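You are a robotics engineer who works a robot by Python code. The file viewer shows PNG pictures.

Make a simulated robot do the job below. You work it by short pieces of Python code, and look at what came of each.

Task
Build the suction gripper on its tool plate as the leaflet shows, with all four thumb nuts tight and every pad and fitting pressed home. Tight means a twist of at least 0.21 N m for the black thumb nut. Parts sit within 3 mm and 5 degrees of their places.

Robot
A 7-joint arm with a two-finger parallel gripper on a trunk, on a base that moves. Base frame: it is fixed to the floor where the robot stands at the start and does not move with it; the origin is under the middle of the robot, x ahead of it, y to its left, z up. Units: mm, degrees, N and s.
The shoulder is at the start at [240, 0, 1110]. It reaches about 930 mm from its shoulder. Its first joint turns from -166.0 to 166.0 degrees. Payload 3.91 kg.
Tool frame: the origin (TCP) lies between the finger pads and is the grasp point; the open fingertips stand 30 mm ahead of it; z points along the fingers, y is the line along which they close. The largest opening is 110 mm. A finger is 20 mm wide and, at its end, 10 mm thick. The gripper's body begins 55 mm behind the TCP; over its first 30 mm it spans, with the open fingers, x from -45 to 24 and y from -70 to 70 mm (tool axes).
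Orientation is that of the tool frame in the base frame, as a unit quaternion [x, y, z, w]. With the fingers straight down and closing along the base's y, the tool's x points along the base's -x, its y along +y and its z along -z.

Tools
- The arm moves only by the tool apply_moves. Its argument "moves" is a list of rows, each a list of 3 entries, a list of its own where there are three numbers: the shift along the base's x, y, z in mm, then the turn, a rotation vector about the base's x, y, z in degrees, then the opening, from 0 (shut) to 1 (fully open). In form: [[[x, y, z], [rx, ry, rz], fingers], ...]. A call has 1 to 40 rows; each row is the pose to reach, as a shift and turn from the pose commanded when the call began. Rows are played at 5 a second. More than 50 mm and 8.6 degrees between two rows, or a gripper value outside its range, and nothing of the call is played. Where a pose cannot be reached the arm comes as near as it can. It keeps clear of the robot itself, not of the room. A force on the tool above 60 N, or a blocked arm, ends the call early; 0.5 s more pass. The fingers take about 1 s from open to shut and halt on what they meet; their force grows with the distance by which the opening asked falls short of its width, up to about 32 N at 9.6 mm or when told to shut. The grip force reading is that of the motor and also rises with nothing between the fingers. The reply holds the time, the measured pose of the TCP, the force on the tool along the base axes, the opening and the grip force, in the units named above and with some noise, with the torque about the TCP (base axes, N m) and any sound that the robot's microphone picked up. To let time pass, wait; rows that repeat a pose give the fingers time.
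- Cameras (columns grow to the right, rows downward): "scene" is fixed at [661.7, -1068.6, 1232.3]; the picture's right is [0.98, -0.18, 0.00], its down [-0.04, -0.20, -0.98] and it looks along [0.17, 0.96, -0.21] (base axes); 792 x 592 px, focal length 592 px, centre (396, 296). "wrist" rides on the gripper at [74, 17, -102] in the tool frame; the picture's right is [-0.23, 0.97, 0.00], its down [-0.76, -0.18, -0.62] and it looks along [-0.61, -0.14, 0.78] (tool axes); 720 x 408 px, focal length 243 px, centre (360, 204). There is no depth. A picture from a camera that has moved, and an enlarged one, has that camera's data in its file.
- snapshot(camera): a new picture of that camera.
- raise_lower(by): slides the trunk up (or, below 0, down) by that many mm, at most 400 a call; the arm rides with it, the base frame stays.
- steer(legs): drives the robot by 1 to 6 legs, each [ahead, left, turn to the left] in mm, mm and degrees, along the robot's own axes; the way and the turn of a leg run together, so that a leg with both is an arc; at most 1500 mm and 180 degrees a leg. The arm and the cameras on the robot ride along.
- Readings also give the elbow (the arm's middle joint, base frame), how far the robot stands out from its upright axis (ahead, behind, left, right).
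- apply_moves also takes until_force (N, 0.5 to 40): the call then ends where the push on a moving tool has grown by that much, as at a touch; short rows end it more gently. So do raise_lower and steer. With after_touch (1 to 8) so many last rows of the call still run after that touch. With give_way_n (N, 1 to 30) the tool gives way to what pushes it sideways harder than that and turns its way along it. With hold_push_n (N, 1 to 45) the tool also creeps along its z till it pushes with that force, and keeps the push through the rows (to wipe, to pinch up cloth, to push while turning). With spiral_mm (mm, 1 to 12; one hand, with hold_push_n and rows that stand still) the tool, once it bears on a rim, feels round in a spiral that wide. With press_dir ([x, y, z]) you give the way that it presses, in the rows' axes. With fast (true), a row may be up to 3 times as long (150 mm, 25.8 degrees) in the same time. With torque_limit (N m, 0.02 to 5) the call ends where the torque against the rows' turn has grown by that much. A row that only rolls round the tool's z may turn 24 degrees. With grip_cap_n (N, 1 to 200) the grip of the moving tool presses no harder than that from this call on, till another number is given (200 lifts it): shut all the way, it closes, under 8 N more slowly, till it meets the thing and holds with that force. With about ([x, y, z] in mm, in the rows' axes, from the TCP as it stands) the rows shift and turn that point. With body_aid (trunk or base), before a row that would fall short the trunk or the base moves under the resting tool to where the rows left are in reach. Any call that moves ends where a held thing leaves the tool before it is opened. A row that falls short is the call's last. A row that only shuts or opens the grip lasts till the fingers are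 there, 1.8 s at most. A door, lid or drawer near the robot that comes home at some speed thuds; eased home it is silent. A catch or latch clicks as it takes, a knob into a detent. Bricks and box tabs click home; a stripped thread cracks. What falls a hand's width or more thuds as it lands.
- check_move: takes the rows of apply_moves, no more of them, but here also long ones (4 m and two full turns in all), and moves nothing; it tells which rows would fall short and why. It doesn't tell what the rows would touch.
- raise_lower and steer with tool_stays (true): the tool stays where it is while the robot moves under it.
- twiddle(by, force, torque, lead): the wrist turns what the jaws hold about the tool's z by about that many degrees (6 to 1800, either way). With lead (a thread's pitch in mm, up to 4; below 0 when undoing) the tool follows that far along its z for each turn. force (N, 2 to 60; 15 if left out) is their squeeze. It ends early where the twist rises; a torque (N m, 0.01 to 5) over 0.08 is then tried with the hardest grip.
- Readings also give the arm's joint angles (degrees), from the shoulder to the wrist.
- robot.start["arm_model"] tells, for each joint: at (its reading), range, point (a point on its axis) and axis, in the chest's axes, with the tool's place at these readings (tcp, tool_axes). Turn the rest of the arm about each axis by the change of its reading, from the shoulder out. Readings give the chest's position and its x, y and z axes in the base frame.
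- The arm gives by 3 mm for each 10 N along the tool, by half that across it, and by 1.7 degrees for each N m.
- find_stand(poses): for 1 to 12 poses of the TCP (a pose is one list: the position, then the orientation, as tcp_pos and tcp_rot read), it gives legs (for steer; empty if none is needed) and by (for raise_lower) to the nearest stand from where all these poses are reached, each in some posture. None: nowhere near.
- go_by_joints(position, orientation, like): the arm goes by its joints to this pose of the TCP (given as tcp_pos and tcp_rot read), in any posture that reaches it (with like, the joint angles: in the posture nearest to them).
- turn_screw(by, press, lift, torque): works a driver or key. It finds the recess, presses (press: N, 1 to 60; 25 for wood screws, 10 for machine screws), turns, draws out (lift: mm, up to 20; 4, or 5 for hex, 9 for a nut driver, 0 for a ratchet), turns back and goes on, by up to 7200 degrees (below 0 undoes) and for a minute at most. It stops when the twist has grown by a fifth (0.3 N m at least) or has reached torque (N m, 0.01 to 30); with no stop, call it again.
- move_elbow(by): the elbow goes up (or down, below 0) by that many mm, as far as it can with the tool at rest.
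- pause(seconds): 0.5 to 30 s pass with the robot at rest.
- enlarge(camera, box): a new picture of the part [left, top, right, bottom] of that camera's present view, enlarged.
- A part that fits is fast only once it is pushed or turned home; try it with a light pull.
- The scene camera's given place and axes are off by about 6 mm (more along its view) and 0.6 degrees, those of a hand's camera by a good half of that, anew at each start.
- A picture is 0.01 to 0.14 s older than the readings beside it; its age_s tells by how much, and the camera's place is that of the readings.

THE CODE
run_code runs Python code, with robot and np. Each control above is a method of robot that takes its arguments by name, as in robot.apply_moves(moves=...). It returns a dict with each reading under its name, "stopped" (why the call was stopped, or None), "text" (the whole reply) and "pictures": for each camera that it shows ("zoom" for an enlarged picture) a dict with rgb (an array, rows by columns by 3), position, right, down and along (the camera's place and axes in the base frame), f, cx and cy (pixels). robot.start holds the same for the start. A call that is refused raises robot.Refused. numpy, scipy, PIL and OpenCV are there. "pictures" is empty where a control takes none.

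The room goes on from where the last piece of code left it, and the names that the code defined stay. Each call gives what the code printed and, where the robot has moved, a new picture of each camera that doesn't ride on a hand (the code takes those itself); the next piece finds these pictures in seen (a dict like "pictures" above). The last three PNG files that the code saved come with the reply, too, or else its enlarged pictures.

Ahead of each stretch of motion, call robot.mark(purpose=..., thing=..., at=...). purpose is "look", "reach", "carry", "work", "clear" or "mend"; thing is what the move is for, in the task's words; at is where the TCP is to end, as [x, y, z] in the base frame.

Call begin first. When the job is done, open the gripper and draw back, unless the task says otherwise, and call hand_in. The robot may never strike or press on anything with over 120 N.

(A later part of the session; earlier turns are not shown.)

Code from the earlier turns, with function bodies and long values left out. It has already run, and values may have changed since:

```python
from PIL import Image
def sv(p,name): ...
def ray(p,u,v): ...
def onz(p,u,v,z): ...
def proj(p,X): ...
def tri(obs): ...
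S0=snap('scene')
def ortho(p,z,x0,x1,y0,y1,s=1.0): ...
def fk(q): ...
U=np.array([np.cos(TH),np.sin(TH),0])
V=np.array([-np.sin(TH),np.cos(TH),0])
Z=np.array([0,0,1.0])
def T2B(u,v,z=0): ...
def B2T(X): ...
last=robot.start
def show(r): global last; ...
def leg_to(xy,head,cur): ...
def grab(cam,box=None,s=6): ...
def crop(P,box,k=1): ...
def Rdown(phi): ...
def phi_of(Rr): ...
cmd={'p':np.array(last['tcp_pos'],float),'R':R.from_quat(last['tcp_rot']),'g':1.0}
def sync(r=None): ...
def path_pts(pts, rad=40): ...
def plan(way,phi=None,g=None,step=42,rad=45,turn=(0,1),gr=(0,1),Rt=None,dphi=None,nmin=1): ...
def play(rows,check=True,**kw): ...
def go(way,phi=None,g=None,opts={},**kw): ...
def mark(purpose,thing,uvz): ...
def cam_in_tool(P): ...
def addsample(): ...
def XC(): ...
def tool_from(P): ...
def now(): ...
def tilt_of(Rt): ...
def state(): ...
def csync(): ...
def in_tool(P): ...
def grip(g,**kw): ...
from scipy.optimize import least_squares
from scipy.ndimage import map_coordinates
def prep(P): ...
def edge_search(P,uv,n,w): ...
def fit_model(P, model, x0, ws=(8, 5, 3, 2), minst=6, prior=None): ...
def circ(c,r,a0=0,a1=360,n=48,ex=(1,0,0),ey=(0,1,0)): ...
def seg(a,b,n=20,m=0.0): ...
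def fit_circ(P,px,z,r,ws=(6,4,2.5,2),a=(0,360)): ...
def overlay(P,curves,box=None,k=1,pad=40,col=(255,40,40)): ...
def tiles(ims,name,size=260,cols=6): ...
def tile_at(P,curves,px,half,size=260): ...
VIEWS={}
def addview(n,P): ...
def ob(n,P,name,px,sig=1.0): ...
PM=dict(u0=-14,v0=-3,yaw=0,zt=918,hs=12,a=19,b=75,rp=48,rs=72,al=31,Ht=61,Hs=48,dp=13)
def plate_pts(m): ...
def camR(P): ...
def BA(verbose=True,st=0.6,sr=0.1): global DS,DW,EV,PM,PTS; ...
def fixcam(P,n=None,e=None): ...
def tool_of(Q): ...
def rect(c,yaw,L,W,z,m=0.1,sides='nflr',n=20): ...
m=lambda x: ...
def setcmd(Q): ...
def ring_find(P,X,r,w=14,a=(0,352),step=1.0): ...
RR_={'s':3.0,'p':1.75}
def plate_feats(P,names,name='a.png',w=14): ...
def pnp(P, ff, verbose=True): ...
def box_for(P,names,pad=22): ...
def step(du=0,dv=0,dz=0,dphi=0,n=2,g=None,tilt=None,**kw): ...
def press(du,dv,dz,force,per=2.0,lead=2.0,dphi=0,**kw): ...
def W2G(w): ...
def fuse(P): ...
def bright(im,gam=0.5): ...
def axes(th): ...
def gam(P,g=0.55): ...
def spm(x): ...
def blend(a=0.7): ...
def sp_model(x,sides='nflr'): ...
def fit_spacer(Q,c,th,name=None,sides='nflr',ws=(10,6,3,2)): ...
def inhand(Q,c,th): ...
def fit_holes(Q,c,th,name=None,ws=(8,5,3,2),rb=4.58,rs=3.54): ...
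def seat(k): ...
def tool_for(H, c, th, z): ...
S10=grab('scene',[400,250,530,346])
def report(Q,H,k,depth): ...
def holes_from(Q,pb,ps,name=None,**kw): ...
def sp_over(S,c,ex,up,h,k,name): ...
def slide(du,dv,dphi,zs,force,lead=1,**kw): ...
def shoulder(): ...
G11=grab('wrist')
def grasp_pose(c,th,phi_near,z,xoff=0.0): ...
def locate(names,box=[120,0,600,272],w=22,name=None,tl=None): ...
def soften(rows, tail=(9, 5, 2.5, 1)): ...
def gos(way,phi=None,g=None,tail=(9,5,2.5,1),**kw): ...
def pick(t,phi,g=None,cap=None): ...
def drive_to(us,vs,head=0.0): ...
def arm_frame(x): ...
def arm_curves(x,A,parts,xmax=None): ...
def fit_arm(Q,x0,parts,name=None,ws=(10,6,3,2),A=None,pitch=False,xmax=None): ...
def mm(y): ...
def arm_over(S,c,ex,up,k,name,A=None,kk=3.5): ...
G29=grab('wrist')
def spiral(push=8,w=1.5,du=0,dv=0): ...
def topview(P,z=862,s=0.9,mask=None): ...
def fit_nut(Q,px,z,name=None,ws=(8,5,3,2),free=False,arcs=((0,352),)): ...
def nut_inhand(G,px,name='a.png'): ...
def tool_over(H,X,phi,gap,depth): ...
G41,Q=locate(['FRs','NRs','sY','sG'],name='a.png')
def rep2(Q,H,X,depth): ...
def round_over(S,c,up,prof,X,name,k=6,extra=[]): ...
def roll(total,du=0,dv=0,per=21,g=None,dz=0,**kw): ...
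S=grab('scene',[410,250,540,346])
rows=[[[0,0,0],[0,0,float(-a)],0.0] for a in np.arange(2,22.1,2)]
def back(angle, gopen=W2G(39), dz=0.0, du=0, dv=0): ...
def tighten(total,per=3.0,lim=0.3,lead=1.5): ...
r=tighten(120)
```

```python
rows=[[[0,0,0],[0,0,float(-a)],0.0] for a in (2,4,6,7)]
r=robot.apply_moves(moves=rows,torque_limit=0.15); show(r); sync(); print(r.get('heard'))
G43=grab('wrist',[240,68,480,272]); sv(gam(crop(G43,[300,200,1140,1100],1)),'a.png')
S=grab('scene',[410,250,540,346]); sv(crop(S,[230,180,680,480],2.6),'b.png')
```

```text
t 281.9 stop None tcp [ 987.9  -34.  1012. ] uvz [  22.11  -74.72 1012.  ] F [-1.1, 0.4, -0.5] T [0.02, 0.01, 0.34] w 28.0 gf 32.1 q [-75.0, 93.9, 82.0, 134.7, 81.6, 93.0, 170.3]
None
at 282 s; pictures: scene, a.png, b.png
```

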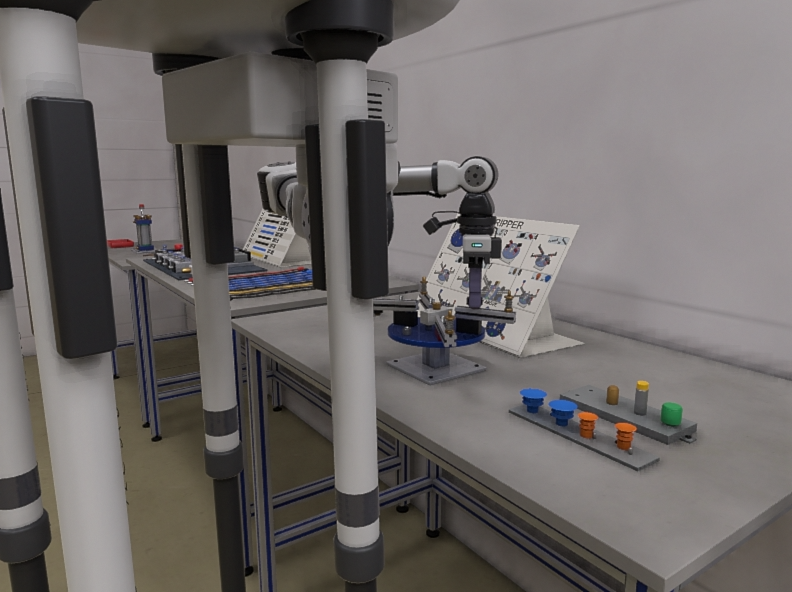

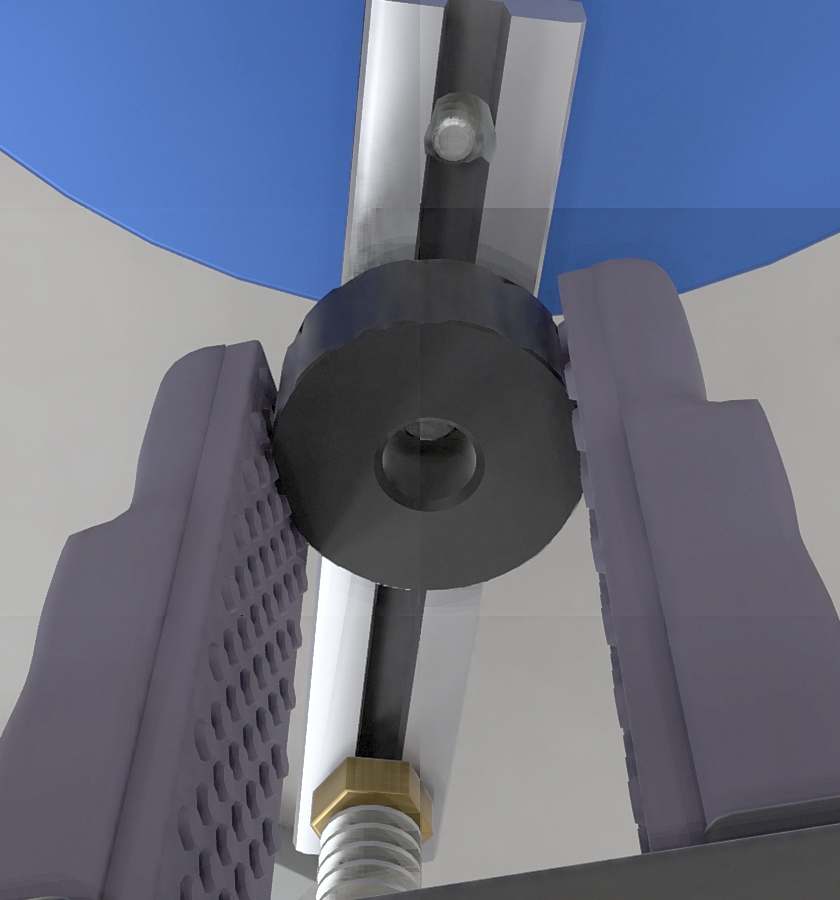

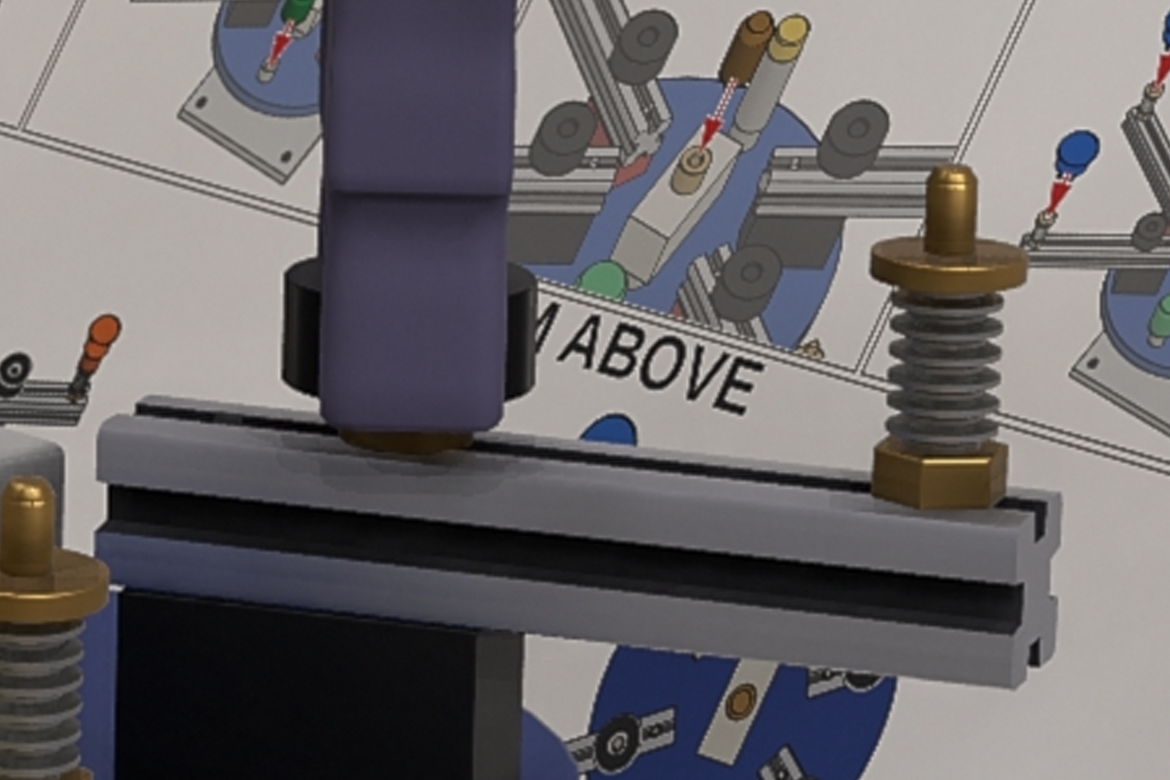

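```python
mark('clear','thumb nut',(22,-75,1070))
r=grip(W2G(46)); sync(); blend(0.5)
r=go([(22,-75,1070)],step=35)
n1=onz(fuse(G29),291*3,277*3,871.2); t=B2T(n1); print(t)
mark('reach','thumb nut',(t[0],t[1],886))
drive_to(-332,160,10)
r=gos([(t[0]-15,t[1]-20,1020),(t[0],t[1],985),(t[0],t[1],950)],phi=90,g=W2G(48),rad=55,turn=(0,0.95),tail=(6,2)); addsample(); state(); print(last['elbow'])
G44=grab('wrist'); sv(crop(G44,[0,0,4320,1632],1/3),'a.png')
```

```text
t 282.7 stop None tcp [ 987.9  -34.  1012. ] uvz [  22.11  -74.72 1012.  ] F [0.4, 0.4, 0.9] T [0.0, 0.04, 0.01] w 45.8 gf 0.1 q [-75.0, 93.8, 82.0, 134.7, 81.6, 93.0, 170.9]
t 283.5 stop None tcp [ 989.5  -34.  1070.7] uvz [  23.57  -75.38 1070.7 ] F [1.1, -0.8, -0.3] T [-0.02, -0.01, -0.01] w 45.8 gf 0.0 q [-74.6, 97.5, 73.7, 132.2, 73.4, 96.8, 171.4]
 meas-cmd [1.59 0.3  0.7 ] [ 0.01  0.08 -0.06]
[119.53 411.13 871.2 ]
t 286.8 stop None tcp [ 831.   250.2 1069.1] uvz [  -3.94  248.87 1069.1 ] F [0.2, -0.4, -1.0] T [0.01, 0.01, 0.02] w 45.8 gf 0.1 q [-74.6, 97.4, 73.8, 132.2, 73.5, 96.8, 171.4]
leg [ 27.5 335.4   0. ] shoulder [-328.31  151.52 1166.9 ] [374.7, -105.0, 33.9]
20 rows
t 291.2 stop None tcp [875.7 449.  950.3] uvz [118.61 411.66 950.3 ] F [0.5, 0.2, 0.2] T [0.01, -0.01, 0.0] w 47.2 gf 0.1 q [-70.0, 95.9, 96.5, 99.6, 85.2, 82.8, 70.5]
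 meas-cmd [-1.06  0.1   0.3 ] [-0.19  0.12 -0.06]
 est uvz [119.4  410.65 950.1 ] phi 89.88 tilt [-0.12  0.06]
[527.2, 384.0, 1199.4]
at 291 s; pictures: scene, a.png
```

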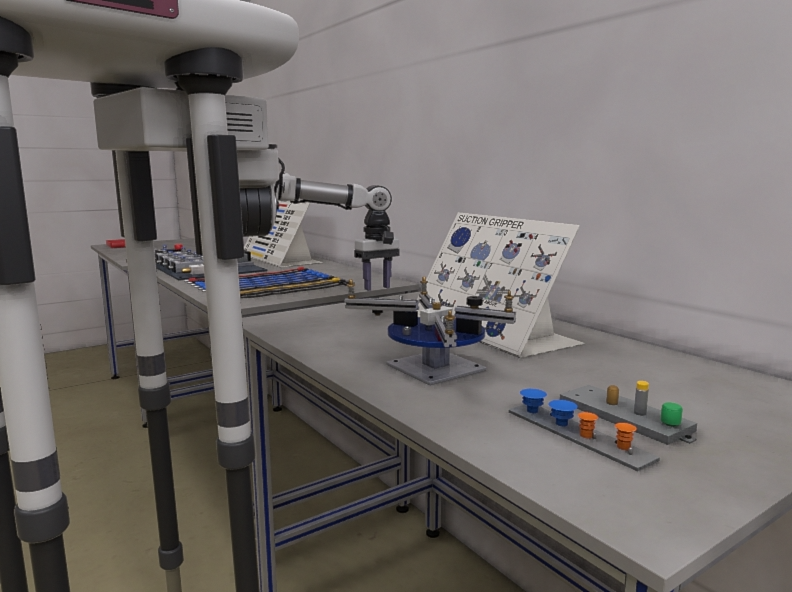

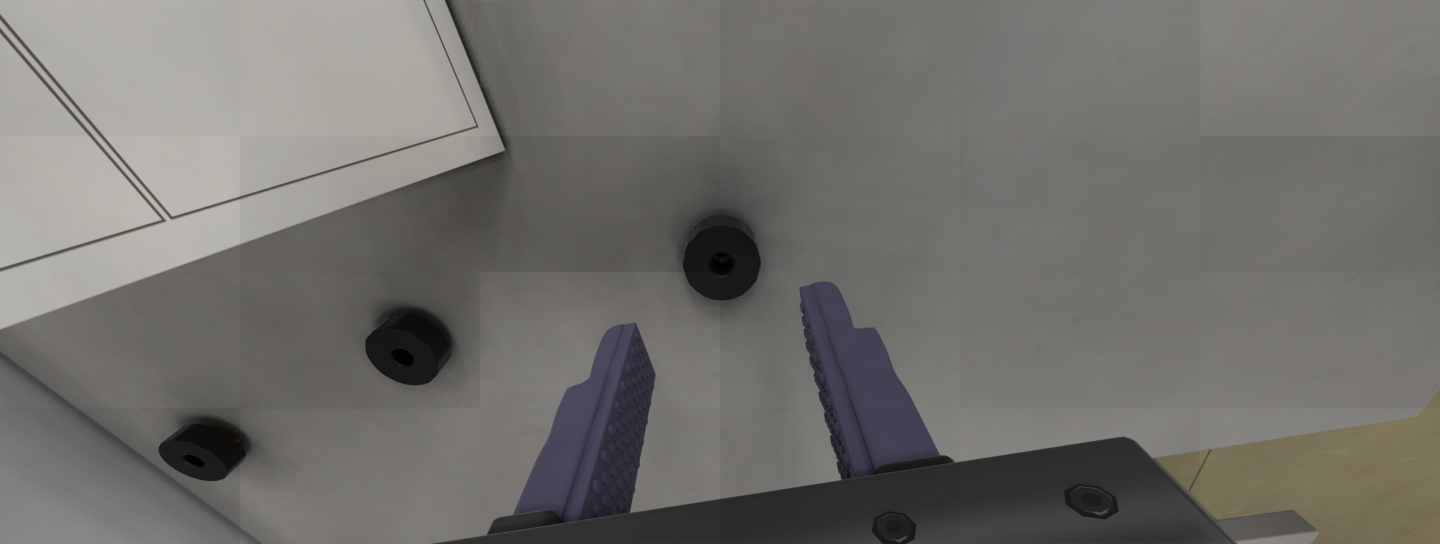

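```python
Q=fuse(G44)
n2=fit_nut(Q,(403*3,357*3),871.2); n3=fit_nut(Q,(194*3,461*3),871.2); X=fit_nut(Q,(722*3,264*3),871.2)
print('leaflet corner',B2T(onz(Q,506*3,151*3,854)),'back edge',B2T(onz(Q,0,353*3,852)),B2T(onz(Q,262*3,543*3,852)),'left edge',B2T(onz(Q,1160*3,460*3,852)))
o,d=ray(Q,0,329*3); 
for z in (900,920,940,960): print(B2T(o+d*(z-o[2])/d[2]))
t=B2T(X); t[2]=885.5
G45=pick(t,90); H=nut_inhand(G45,proj(fuse(G45),X))
```

```text
nut [265.   419.43 871.2 ] {'med': 0.24482632159640744, 'inl': 0.8533333333333334}
nut [410.37 450.45 871.2 ] {'med': 0.345386404985187, 'inl': 0.68}
nut [118.96 410.53 871.2 ] {'med': 0.3168951964789551, 'inl': 0.7066666666666667}
leaflet corner [187.5  357.13 854.  ] back edge [468.97 381.   852.  ] [466.12 535.67 852.  ] left edge [-97.56 588.33 852.  ]
[369.7  363.42 900.  ]
[334.47 360.25 920.  ]
[299.24 357.07 940.  ]
[264.01 353.9  960.  ]
6 rows
t 292.9 stop None tcp [877.5 449.6 886.1] uvz [120.5  411.47 886.1 ] F [-0.7, 0.1, 0.0] T [-0.03, 0.0, 0.0] w 47.2 gf 0.1 q [-69.0, 91.3, 102.0, 98.4, 90.5, 78.1, 70.3]
 meas-cmd [1.02 1.49 0.6 ] [-0.19  0.12 -0.06]
t 293.8 stop None tcp [877.4 449.6 885.8] uvz [120.41 411.51 885.8 ] F [0.5, 0.1, -0.4] T [0.01, -0.02, -0.01] w 28.8 gf 32.2 q [-69.0, 91.3, 102.1, 98.4, 90.5, 78.1, 70.2]
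 est uvz [121.12 411.77 885.77] phi 89.87 tilt [-0.19  0.05]
nut [120.82 411.48 871.04] {'med': 0.17532735747074077, 'inl': 0.9333333333333333}
in hand [ 0.17 -0.11 14.74]
at 294 s; pictures: scene, a.png
```

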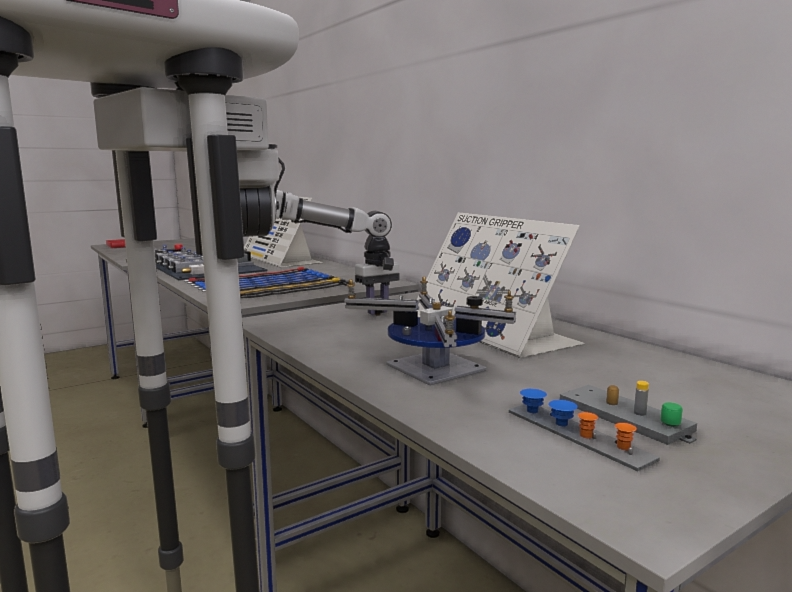

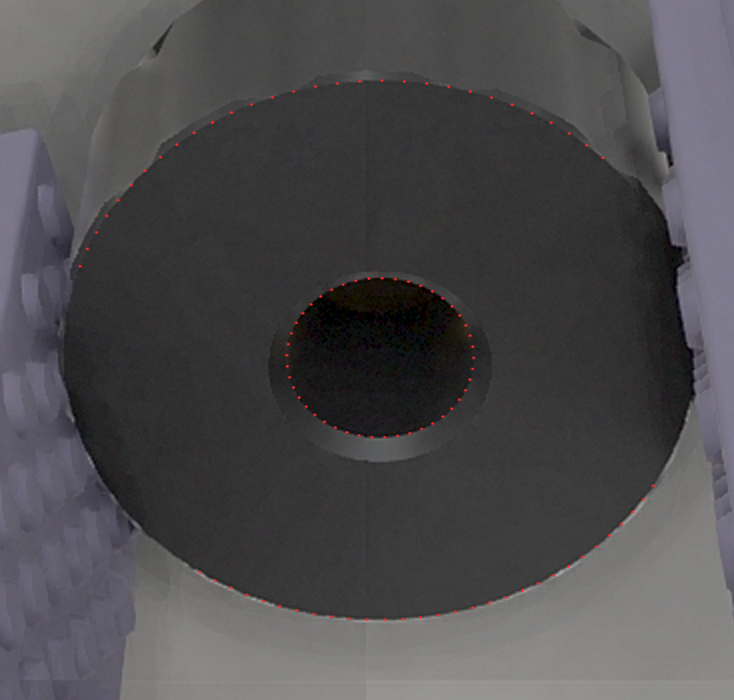

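```python
NUT=[(0,14.8),(12.4,14.8),(19.4,8)]
t=tool_over(H,PTS['NRs'],236,5,19.4); print(t)
blend(0.5); mark('carry','thumb nut',(t[0],t[1],t[2]-8))
r=gos([(120,411,990),(60,240,1062),(t[0],t[1],1056),t],phi=236,rad=55,turn=(0.1,0.92),tail=(9,5,2.5,1,0.3)); print(r['elbow'],r['joints allow a turn about the tool\'s z of'])
G46,Q=locate(['sG','sY','FRp'],name='a.png')
e,c,up=rep2(Q,H,PTS['NRs'],19.4)
S=grab('scene',[380,260,510,356]); round_over(S,c,up,NUT,PTS['NRs'],'b.png')
```

```text
[ -52.59  -76.98 1014.72]
28 rows
t 299.5 stop None tcp [ 921.2  -67.3 1015.1] uvz [ -52.38  -77.62 1015.1 ] F [0.6, 0.6, -0.3] T [0.04, 0.01, 0.01] w 28.8 gf 32.4 q [-17.8, 110.4, 89.6, 130.9, 73.9, 77.1, -158.1]
 meas-cmd [ 0.45 -0.5   0.38] [-0.07  0.09  0.04]
[810.1, 270.3, 1293.1] [330.0, -20.0]
sG [-2.5  -8.35] 3.95 0.07 1.0
sY out
FRp [-7.93 -6.98] 1.75 0.79 0.51
pnp e [ 0.14  0.76  0.28 -0.02  0.01 -0.01] res {'sG': [0.0, 0.1]}
tool [ -52.81  -77.62 1014.28] phi -123.83 tilt [-0.1  -0.04] | need du,dv [0.27 0.66] gap 4.6 | meas-cmd [-0.21 -0.64 -0.45]
at 300 s; pictures: scene, a.png, b.png
```

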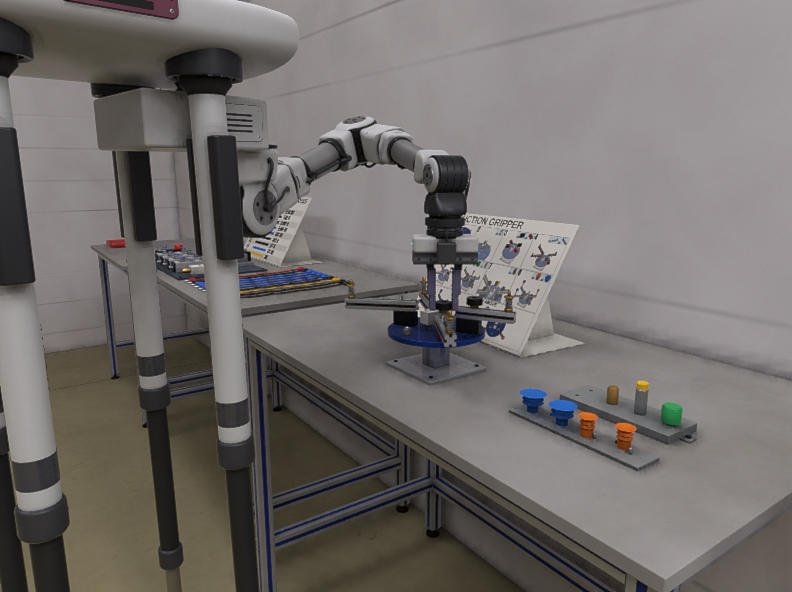

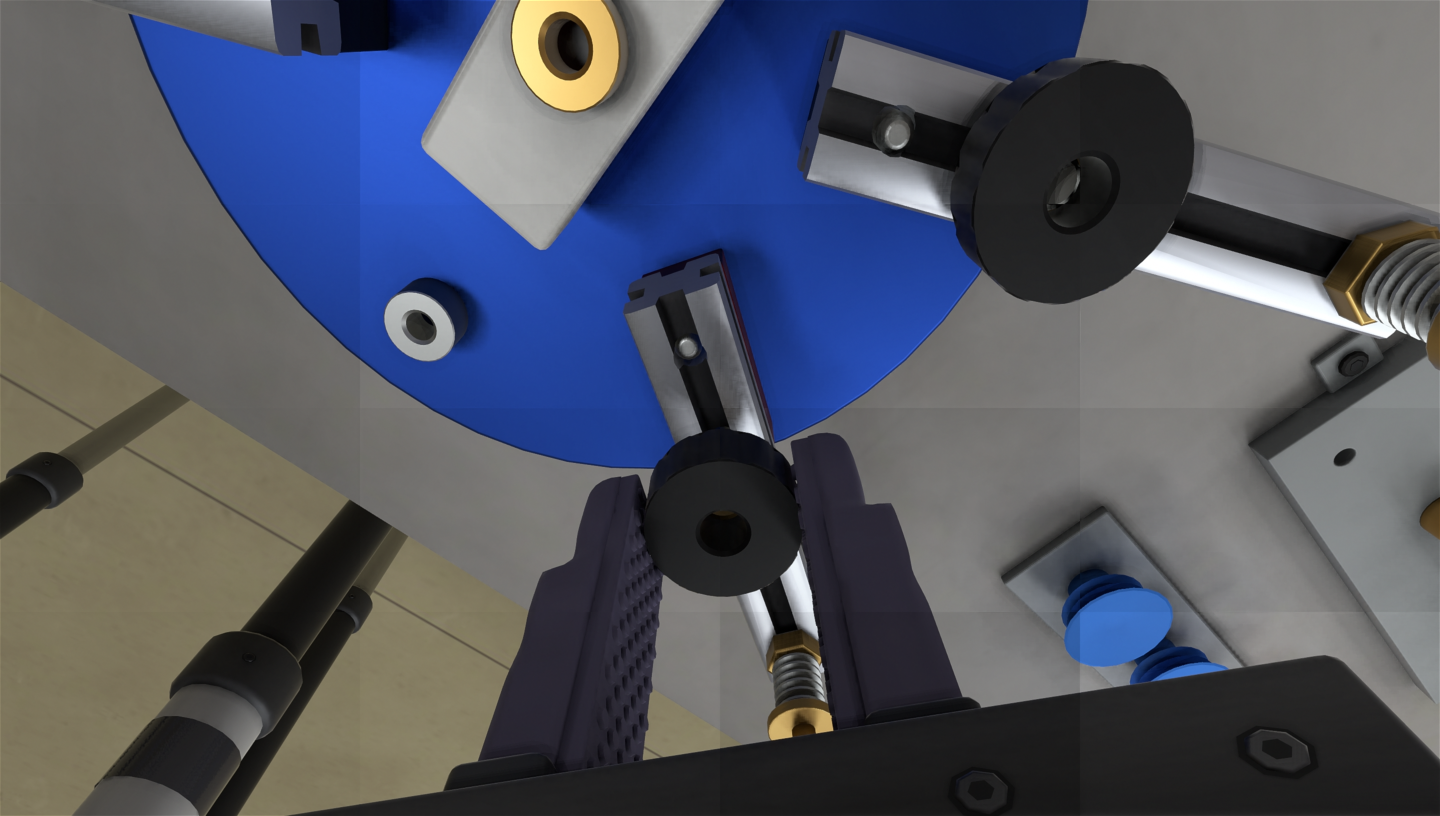

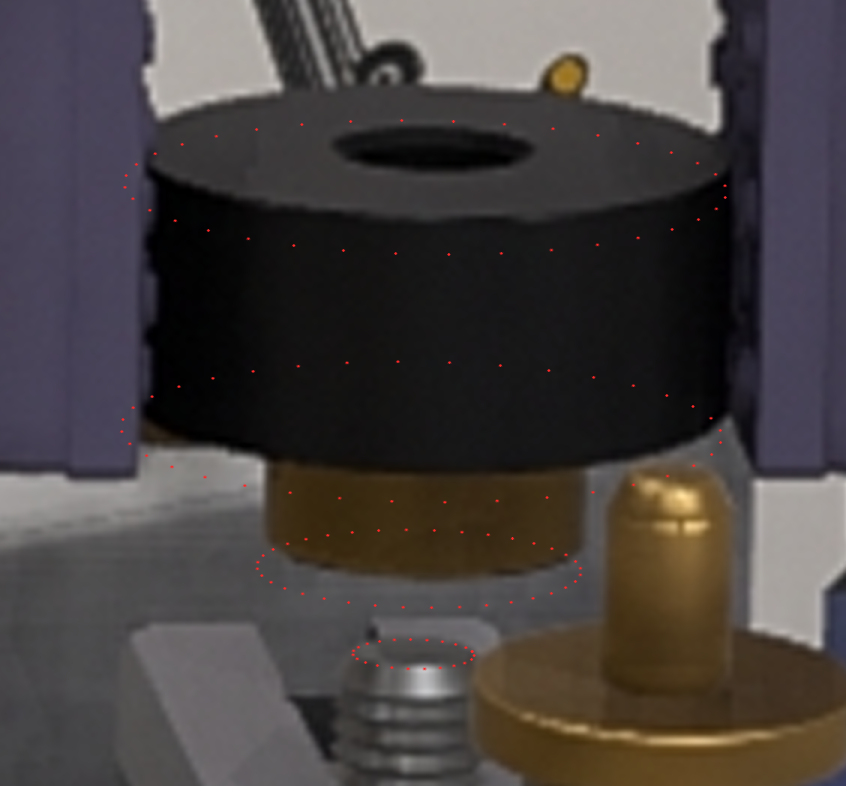

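```python
PTS['sB']=(PTS['sN']+PTS['sF'])/2+Z*38
for n,G,names in [('G11',G11,['sB']),('G41',G41,['sB','NRs','sY','sG'])]:
    ff=plate_feats(G,names,None,w=24)
    for k,f in ff.items():
        if f['inl']>0.6: ob(n,G,k,f['px'],0.5)
ob('S',fixcam(crop(S10,[200,200,650,576],3)) and crop(S10,[200,200,650,576],3),'sB',(61,353),1.5)
c_,Rx=XC()
for n,Vw in VIEWS.items():
    if Vw['cam']=='wrist' and 'raw' not in Vw:
        Rt=camR(Vw)*Rx.inv(); Vw['raw']=Vw['position'].copy(); Vw['position']=0.5*(Vw['position']+Vw['tcp']+Rt.apply(c_))
BA(verbose=False,st=0.5,sr=0.06); print(B2T(PTS['sB']),PM['u0'],PM['v0'],PM['zt'],DW)
def pnp(P,ff,verbose=True):
    c,Rx=XC(); Rc=camR(P); e0=Rc.inv().apply((P['tcp']+(Rc*Rx.inv()).apply(c))-P['position'])*0.5
    def res(e):
        Q=fixcam(P,e=e); o=[(proj(Q,PTS[k])-f['px'])/(1.5 if k[-1]=='p' else 0.5) for k,f in ff.items()]
        return np.r_[np.ravel(o),(e[:3]-e0)/0.6,e[3:]/0.06]
    s=least_squares(res,np.r_[e0,0,0,0],loss='soft_l1')
    if verbose: print('pnp e',s.x,'res',{k:r_.round(1).tolist() for k,r_ in zip(ff,s.fun[:2*len(ff)].reshape(-1,2))})
    return fixcam(P,e=s.x)
RR_['p']=1.7
ff=plate_feats(G46,['sG','sB','FRp','NRp'],'a.png',w=24); Q=pnp(G46,{k:f for k,f in ff.items() if f['inl']>0.5})
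e,c,up=rep2(Q,H,PTS['NRs'],19.4); round_over(S,c,up,NUT,PTS['NRs'],'b.png')
```

```text
sB [-8.43  3.66] 3.99 0.12 0.91
sB [-5.91 -6.51] 3.97 0.08 1.0
NRs [-5.41 -5.24] 2.98 0.14 0.96
sY [-4.63 -3.7 ] 3.97 0.06 1.0
sG [-5.26 -7.44] 3.97 0.06 0.98
[-15.71 -11.42 982.15] -15.772706988846283 -11.396207963541068 932.17200814187 [-0.82  1.93  1.42  0.17 -0.1  -0.08]
sG [-2.08 -7.77] 3.95 0.07 1.0
sB [ -4.64 -10.4 ] 3.94 0.05 1.0
FRp [-8.   -6.25] 1.75 0.81 0.49
NRp [-3.78 -8.08] 1.72 0.56 0.64
pnp e [ 0.43  0.97 -0.32 -0.01 -0.01 -0.01] res {'sG': [-0.2, 0.2], 'sB': [0.1, 0.0], 'NRp': [0.1, -0.3]}
tool [ -52.47  -77.65 1014.86] phi -123.84 tilt [-0.1  -0.02] | need du,dv [-0.04  0.7 ] gap 5.0 | meas-cmd [ 0.34 -0.02  0.59]
at 300 s; pictures: a.png, b.png
```

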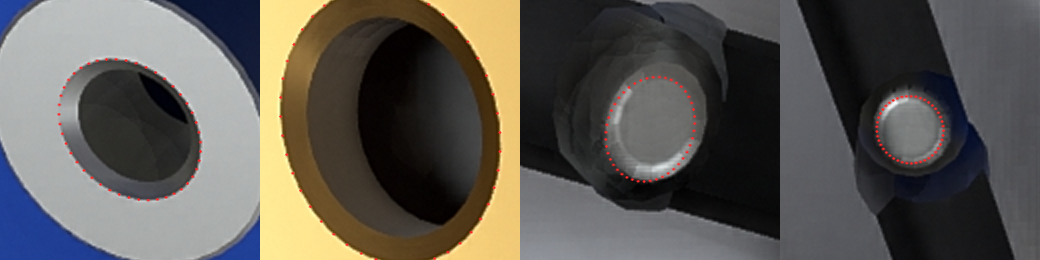

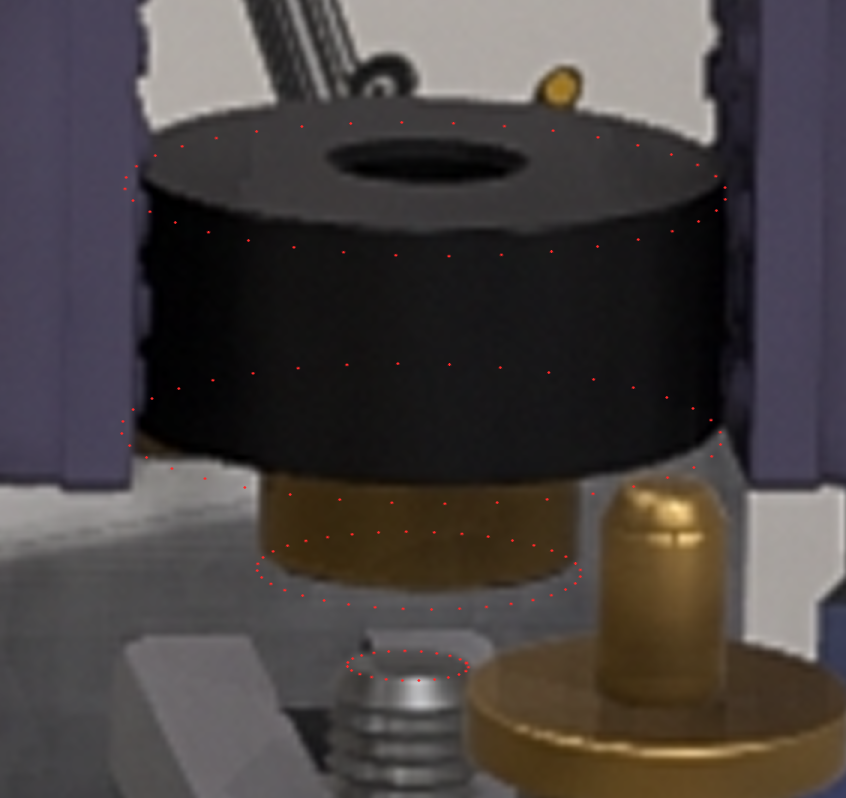

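```python
a=phi_of(tool_of(Q)[1])+24.3
X=fit_nut(Q,proj(Q,c),c[2],'a.png',free=True,arcs=((a-50,a+50),(a+125,a+235))); p,Rt=tool_of(Q); print(Rt.inv().apply(X-p),proj(Q,X)+[720,0],proj(fuse(G45),tool_of(fuse(G45))[0]+tool_of(fuse(G45))[1].apply(H['c']))+[1440,408])
Sf=gam(fixcam(S)); f=ring_find(Sf,c+Z*1.1,5.2,w=6); print(f['shift'],f['inl'])
X2,e2=tri([(Q,*proj(Q,X)),(Sf,*f['px'])]); print(B2T(X2),e2,Rt.inv().apply(X2-p),B2T(PTS['NRs']))
Image.fromarray(overlay(Sf,f['curves']+[circ(X2,14.8)],k=8,pad=10)).save('b.png')
```

```text
nut [ -52.26  -77.21 1000.63] {'med': 0.23601326950862261, 'inl': 0.9619047619047619}
[ 0.5  -0.05 14.24] [2166.98 1067.3 ] [2167.17 1067.45]
[ 0.22 -0.96] 1.0
[ -51.94  -76.89 1001.33] [0.01, 0.01] [ 0.94  0.03 13.53] [-52.57 -76.76 975.71]
at 300 s; pictures: a.png, b.png
```

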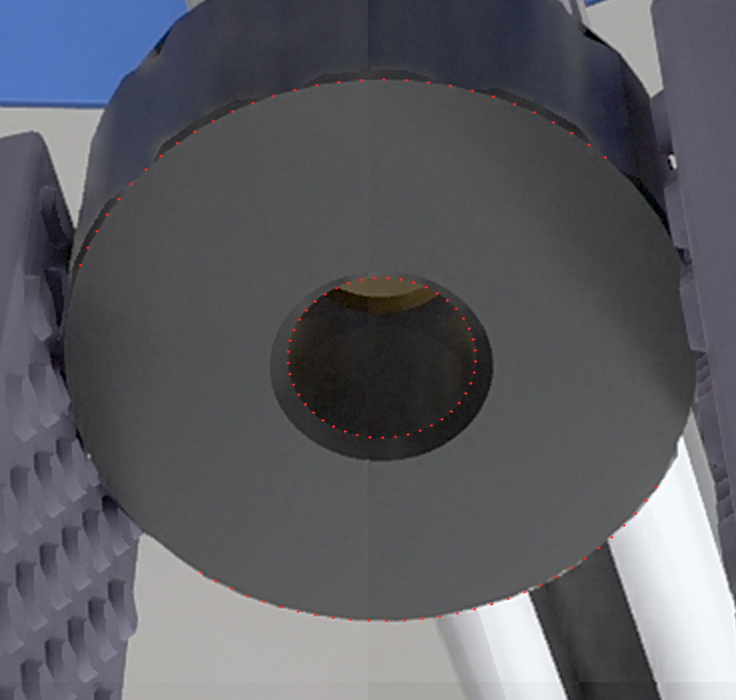

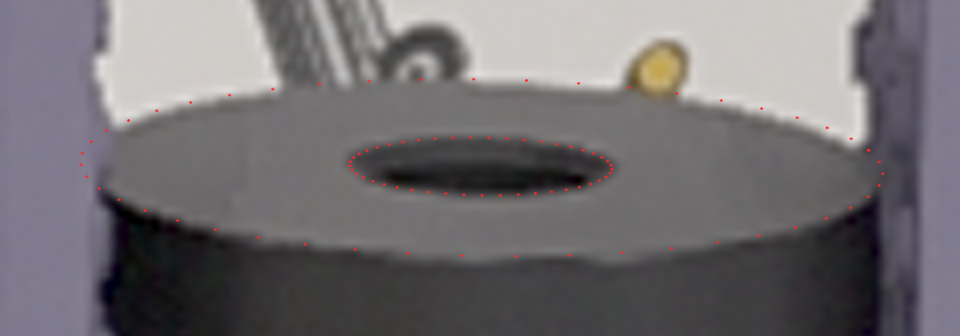

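```python
H['c']=Rt.inv().apply(X2-p)
r=slide(-0.5,0.1,0,[1.5,3,4.5,6,7.5,9,10.5,12,13.5,15,16.5],4,lead=1)
G47,Q=locate(['sG','sB','NRp'],box=[120,0,480,204]); e,c,up=rep2(Q,H,PTS['NRs'],19.4)
S=grab('scene',[380,260,510,356]); round_over(S,c,up,NUT,PTS['NRs'],'b.png')
```

```text
t 301.7 stop stopped in row 8: the force on the tool changed by as much as was asked; the commanded pose now lies on the row's line, as far along as the tool got tcp [ 920.   -67.5 1004.9] uvz [ -53.56  -77.31 1004.9 ] F [0.4, -1.0, -0.9] T [-0.04, 0.01, 0.0] w 28.6 gf 31.7 q [-17.5, 109.9, 91.1, 131.3, 75.4, 76.1, -158.6]

sG [0.69 0.1 ] 3.98 0.05 0.98
sB out
NRp [1.53 0.02] 1.72 0.36 0.76
pnp e [-0.16 -0.02  0.11  0.01  0.01  0.01] res {'sG': [0.1, -0.1], 'NRp': [-0.2, 0.0]}
tool [ -52.83  -77.4  1004.38] phi -123.77 tilt [-0.07 -0.02] | need du,dv [-0.24 -0.11] gap -4.3 | meas-cmd [ 0.73 -0.09 -0.52]
at 302 s; pictures: scene, b.png
```

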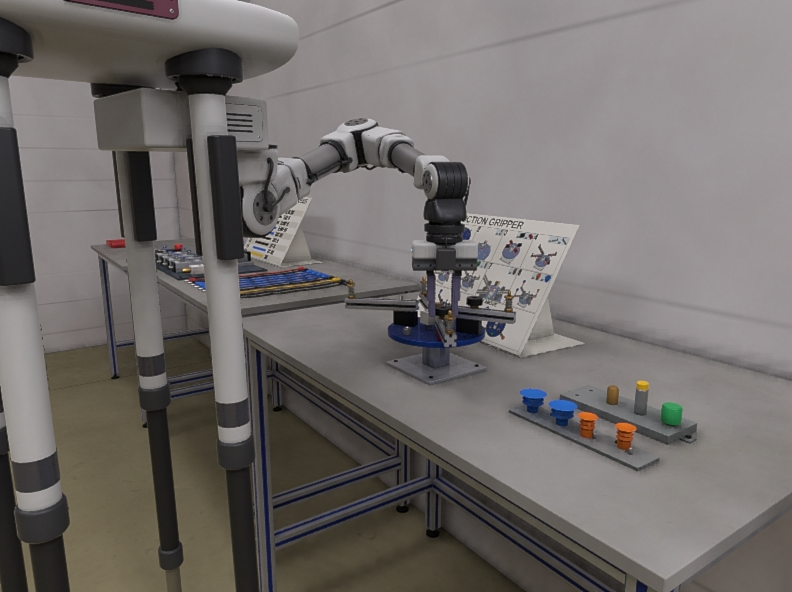

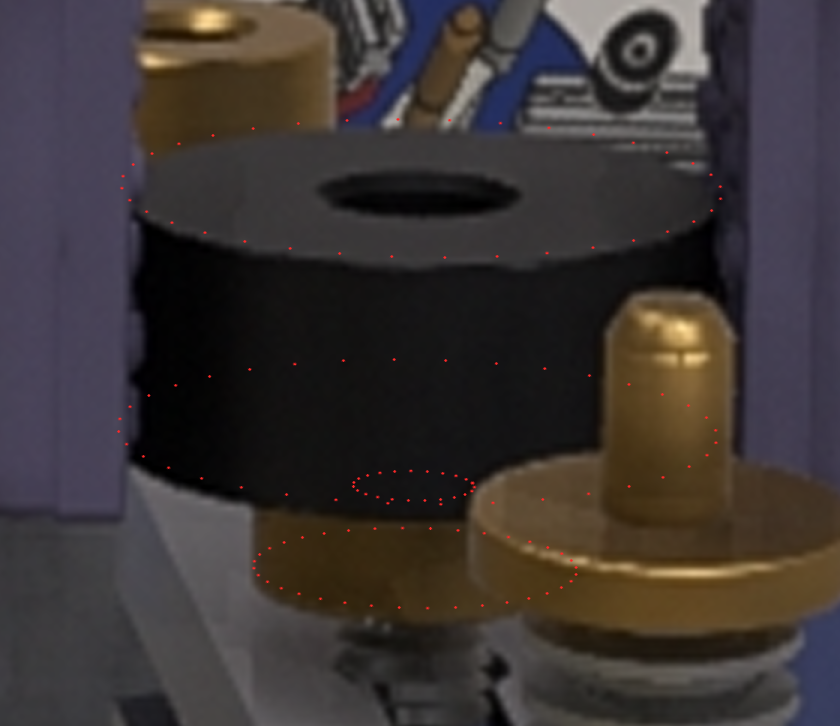

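```python
mark('work','thumb nut',(-52.6,-76.8,998))
r=roll(320,du=0.2,dv=0.5,hold_push_n=5,torque_limit=0.18); state()
try: print(robot.check_move(moves=[[[0,0,0.09*i],[0,0,21.0*i],0] for i in range(1,5)])['text'])
except robot.Refused as e: print(e)
S=grab('scene',[380,260,510,356]); sv(crop(S,[280,230,500,430],4),'b.png')
```

```text
t 305.6 stop None tcp [ 920.   -66.1 1004.3] uvz [ -52.98  -76.03 1004.3 ] F [0.6, 0.1, 5.0] T [0.0, 0.01, 0.06] w 28.6 gf 31.2 q [-16.6, 91.7, 83.3, 131.3, 84.2, 93.7, 158.7]
None [10.0, -330.0]
 est uvz [ -52.49  -77.19 1002.31] phi -84.18 tilt [-0.07 -0.23]
every row is in reach
at 306 s; pictures: scene, b.png
```

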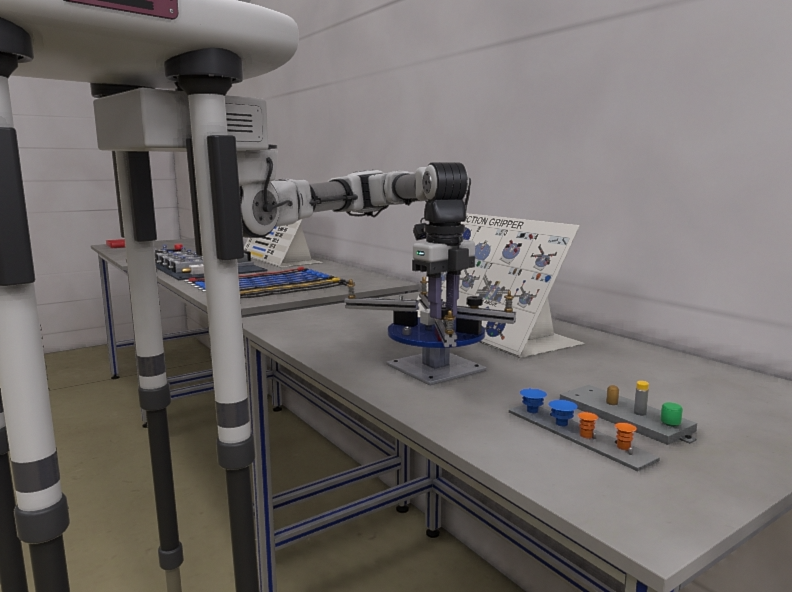

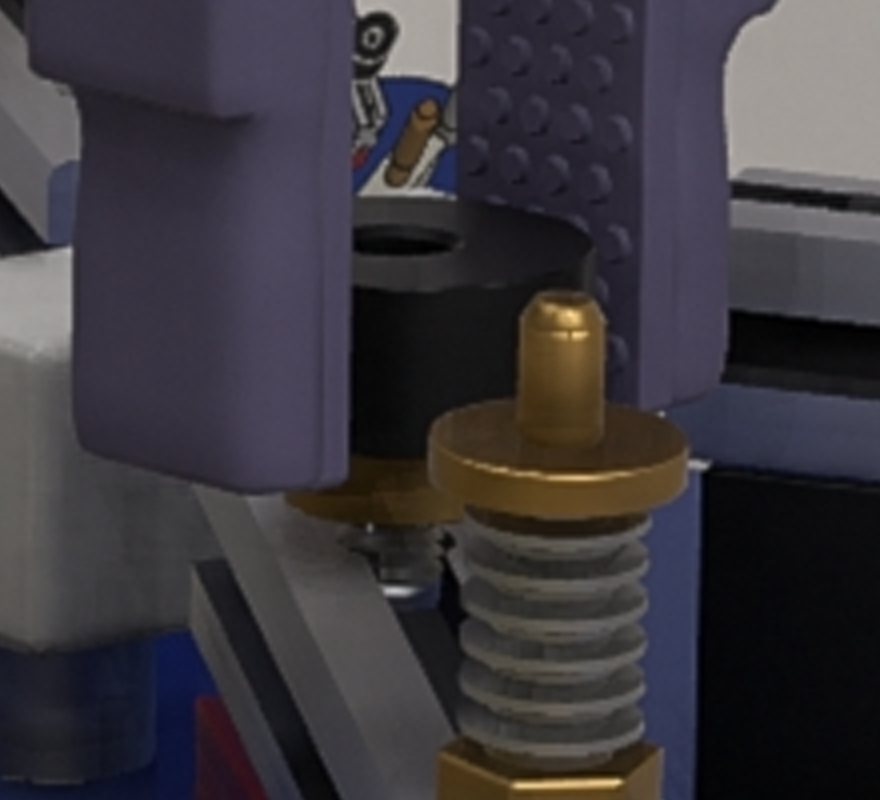

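```python
def stroke(angle,lim=0.15,per=21):
    return roll(angle,per=per,dz=-1.5*angle/360,torque_limit=lim)
def nut_z(k,ref=None,name=None,arc=(0,352)):
    # height of a nut's top over its stud's top, from the scene camera
    X=PTS[k+'s']; b=proj(fixcam(dict(S0,cam='scene')),X); S=gam(fixcam(grab('scene',[b[0]-65,b[1]-48,b[0]+65,b[1]+48])))
    a=np.degrees(np.arctan2(*(S['position']-X)[1::-1]))
    best=[]
    for h in np.arange(7,16,0.05):
        cur=[circ(X+Z*h,14.8,a-75,a+75,40),circ(X+Z*h,14.8,a+110,a+250,30),circ(X+Z*(h-12.6),14.9,a-75,a+75,40),circ(X+Z*h,5.2,0,350,24)]
        sc=0
        for cc in cur:
            uv=proj(S,cc); im=prep(S); g=np.linalg.norm(np.stack([map_coordinates(im[...,j],[uv[:,1]+0.3,uv[:,0]-.5],order=1)-map_coordinates(im[...,j],[uv[:,1]-1.3,uv[:,0]-.5],order=1) for j in range(3)],-1),axis=1); sc+=np.sqrt(np.minimum(g,40)).sum()
        best.append((sc,h,cur))
    sc,h,cur=max(best,key=lambda z:z[0]); print(k,'nut top over stud top %.2f'%h)
    if name: Image.fromarray(overlay(S,cur,k=6,pad=20)).save(name)
    return h
nut_z('FR',name='a.png'); nut_z('NR')
r=back(318,dz=1.4); r=stroke(318); nut_z('NR')
if not r['stopped']: r=back(318); r=stroke(318); nut_z('NR',name='b.png')
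```

```text
FR nut top over stud top 9.45
NR nut top over stud top 13.55
t 310.7 stop None tcp [ 921.4  -66.3 1002.9] uvz [ -51.79  -76.79 1002.9 ] F [-1.1, 0.7, -0.2] T [0.01, 0.01, -0.03] w 28.8 gf 31.9 q [-17.5, 111.4, 92.0, 131.2, 74.6, 74.7, -156.2]
t 314.4 stop None tcp [ 919.2  -67.1 1002.9] uvz [ -54.12  -76.62 1002.9 ] F [-1.2, -0.3, -0.6] T [-0.06, -0.02, 0.03] w 28.7 gf 32.2 q [-16.6, 90.9, 82.8, 131.3, 84.4, 94.8, 158.3]
None [10.0, -330.0]
NR nut top over stud top 12.45
t 319.1 stop None tcp [ 921.5  -65.8 1001.3] uvz [ -51.49  -76.38 1001.3 ] F [0.4, 0.3, 0.1] T [-0.03, 0.0, 0.09] w 28.7 gf 31.8 q [-17.4, 110.3, 91.8, 131.4, 75.5, 75.5, -156.6]
t 322.9 stop None tcp [ 920.1  -65.2 1000.2] uvz [ -52.52  -75.25 1000.2 ] F [-0.1, 0.6, 0.1] T [-0.02, 0.0, -0.01] w 28.7 gf 31.7 q [-16.5, 91.0, 83.1, 131.4, 84.6, 94.5, 158.1]
None [10.0, -330.0]
NR nut top over stud top 11.35
at 323 s; pictures: scene, a.png, b.png
```

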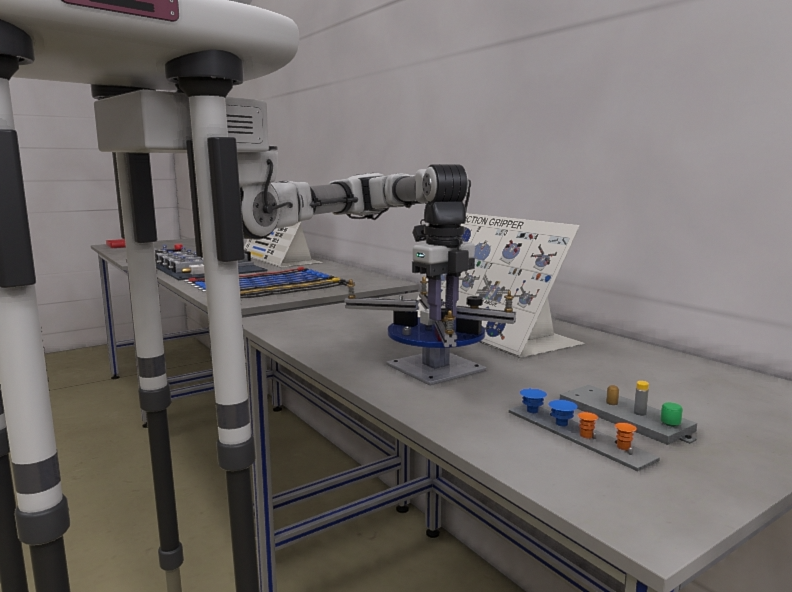

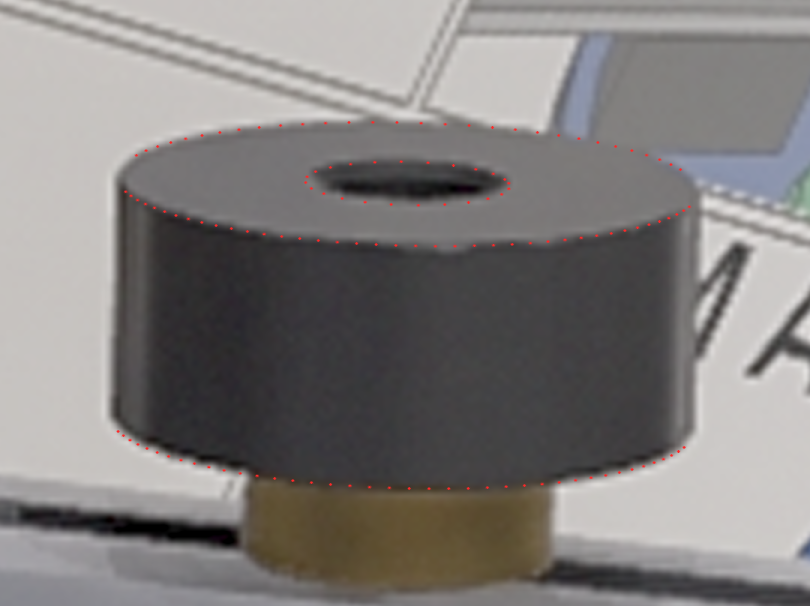

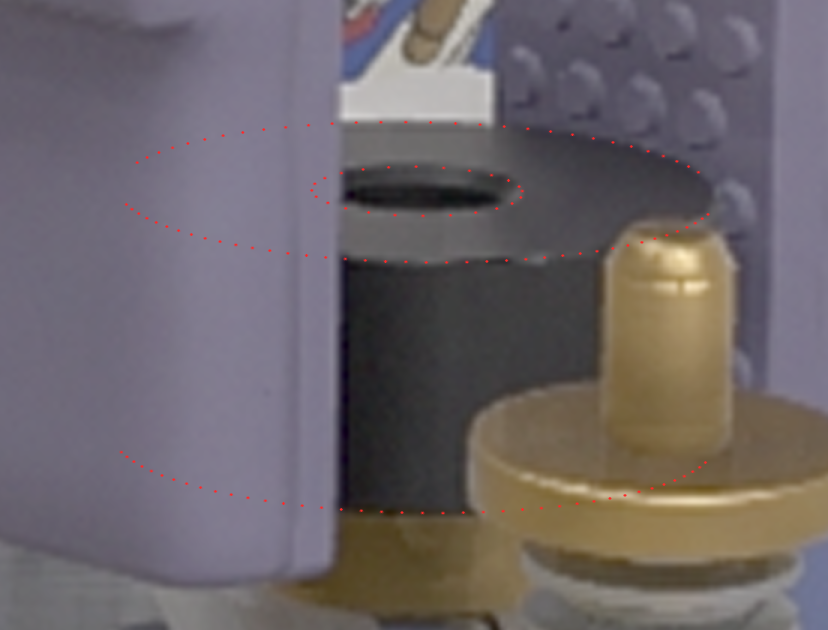

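```python
def stroke(angle,lim=0.15,per=21):
    return roll(angle,per=per,dz=-1.25*angle/360,torque_limit=lim)
def final(rem,room=318,lim=0.3,slow=4.0,margin=70):
    fast=max(0,rem-margin); angs=[]
    if fast>12: n=int(np.ceil((fast-6)/21)); angs=list(np.linspace(6,fast,n+1))
    a=angs[-1] if angs else 0
    while len(angs)<40 and a+slow<=room: a+=slow; angs.append(a)
    rows=[[[0,0,float(-1.25*min(a,rem)/360)],[0,0,float(-a)],0.0] for a in angs]; j0=last['joint angles'][6]
    r=robot.apply_moves(moves=rows,torque_limit=lim); show(r); sync(); print('turned',round(r['joint angles'][6]-j0,1),'of',angs[-1],r.get('heard')); return r
r=back(318); r=stroke(318); h=nut_z('NR')
rem=(h-9.45)/1.25*360; print(rem)
if not r['stopped']:
    r=back(min(318,rem+65)); r=final(rem,room=min(318,rem+65)); nut_z('NR',name='b.png')
```

```text
t 327.6 stop None tcp [ 918.8  -67.1 1000. ] uvz [ -54.49  -76.45 1000.  ] F [-1.3, -0.2, 0.7] T [0.0, 0.04, 0.0] w 28.7 gf 32.0 q [-17.0, 109.4, 91.6, 131.1, 75.8, 76.5, -157.0]
t 331.3 stop None tcp [919.9 -67.6 999.3] uvz [-53.69 -77.36 999.3 ] F [-0.3, -0.1, 0.5] T [0.01, -0.01, 0.05] w 28.7 gf 31.4 q [-16.5, 90.7, 83.1, 131.3, 84.8, 94.6, 158.3]
None [10.0, -330.0]
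NR nut top over stud top 10.20
215.9999999999969
t 335.6 stop None tcp [919.6 -67.2 999.2] uvz [-53.8  -76.87 999.2 ] F [-1.4, 1.4, 0.0] T [0.03, -0.01, 0.03] w 27.6 gf 32.2 q [-17.2, 105.4, 90.2, 131.2, 78.1, 79.9, -120.7]
t 343.6 stop stopped in row 32: the torque grew by the amount asked; the commanded pose is now the measured one tcp [ 919.7  -66.3 1000.7] uvz [ -53.34  -76.09 1000.7 ] F [-0.2, 0.9, 0.8] T [0.0, -0.01, 0.02] w 27.3 gf 32.3 q [-16.9, 92.5, 83.2, 131.4, 83.6, 93.2, 116.9]
turned 237.6 of 273.99999999999693 None
NR nut top over stud top 15.40
at 344 s; pictures: scene, b.png
```

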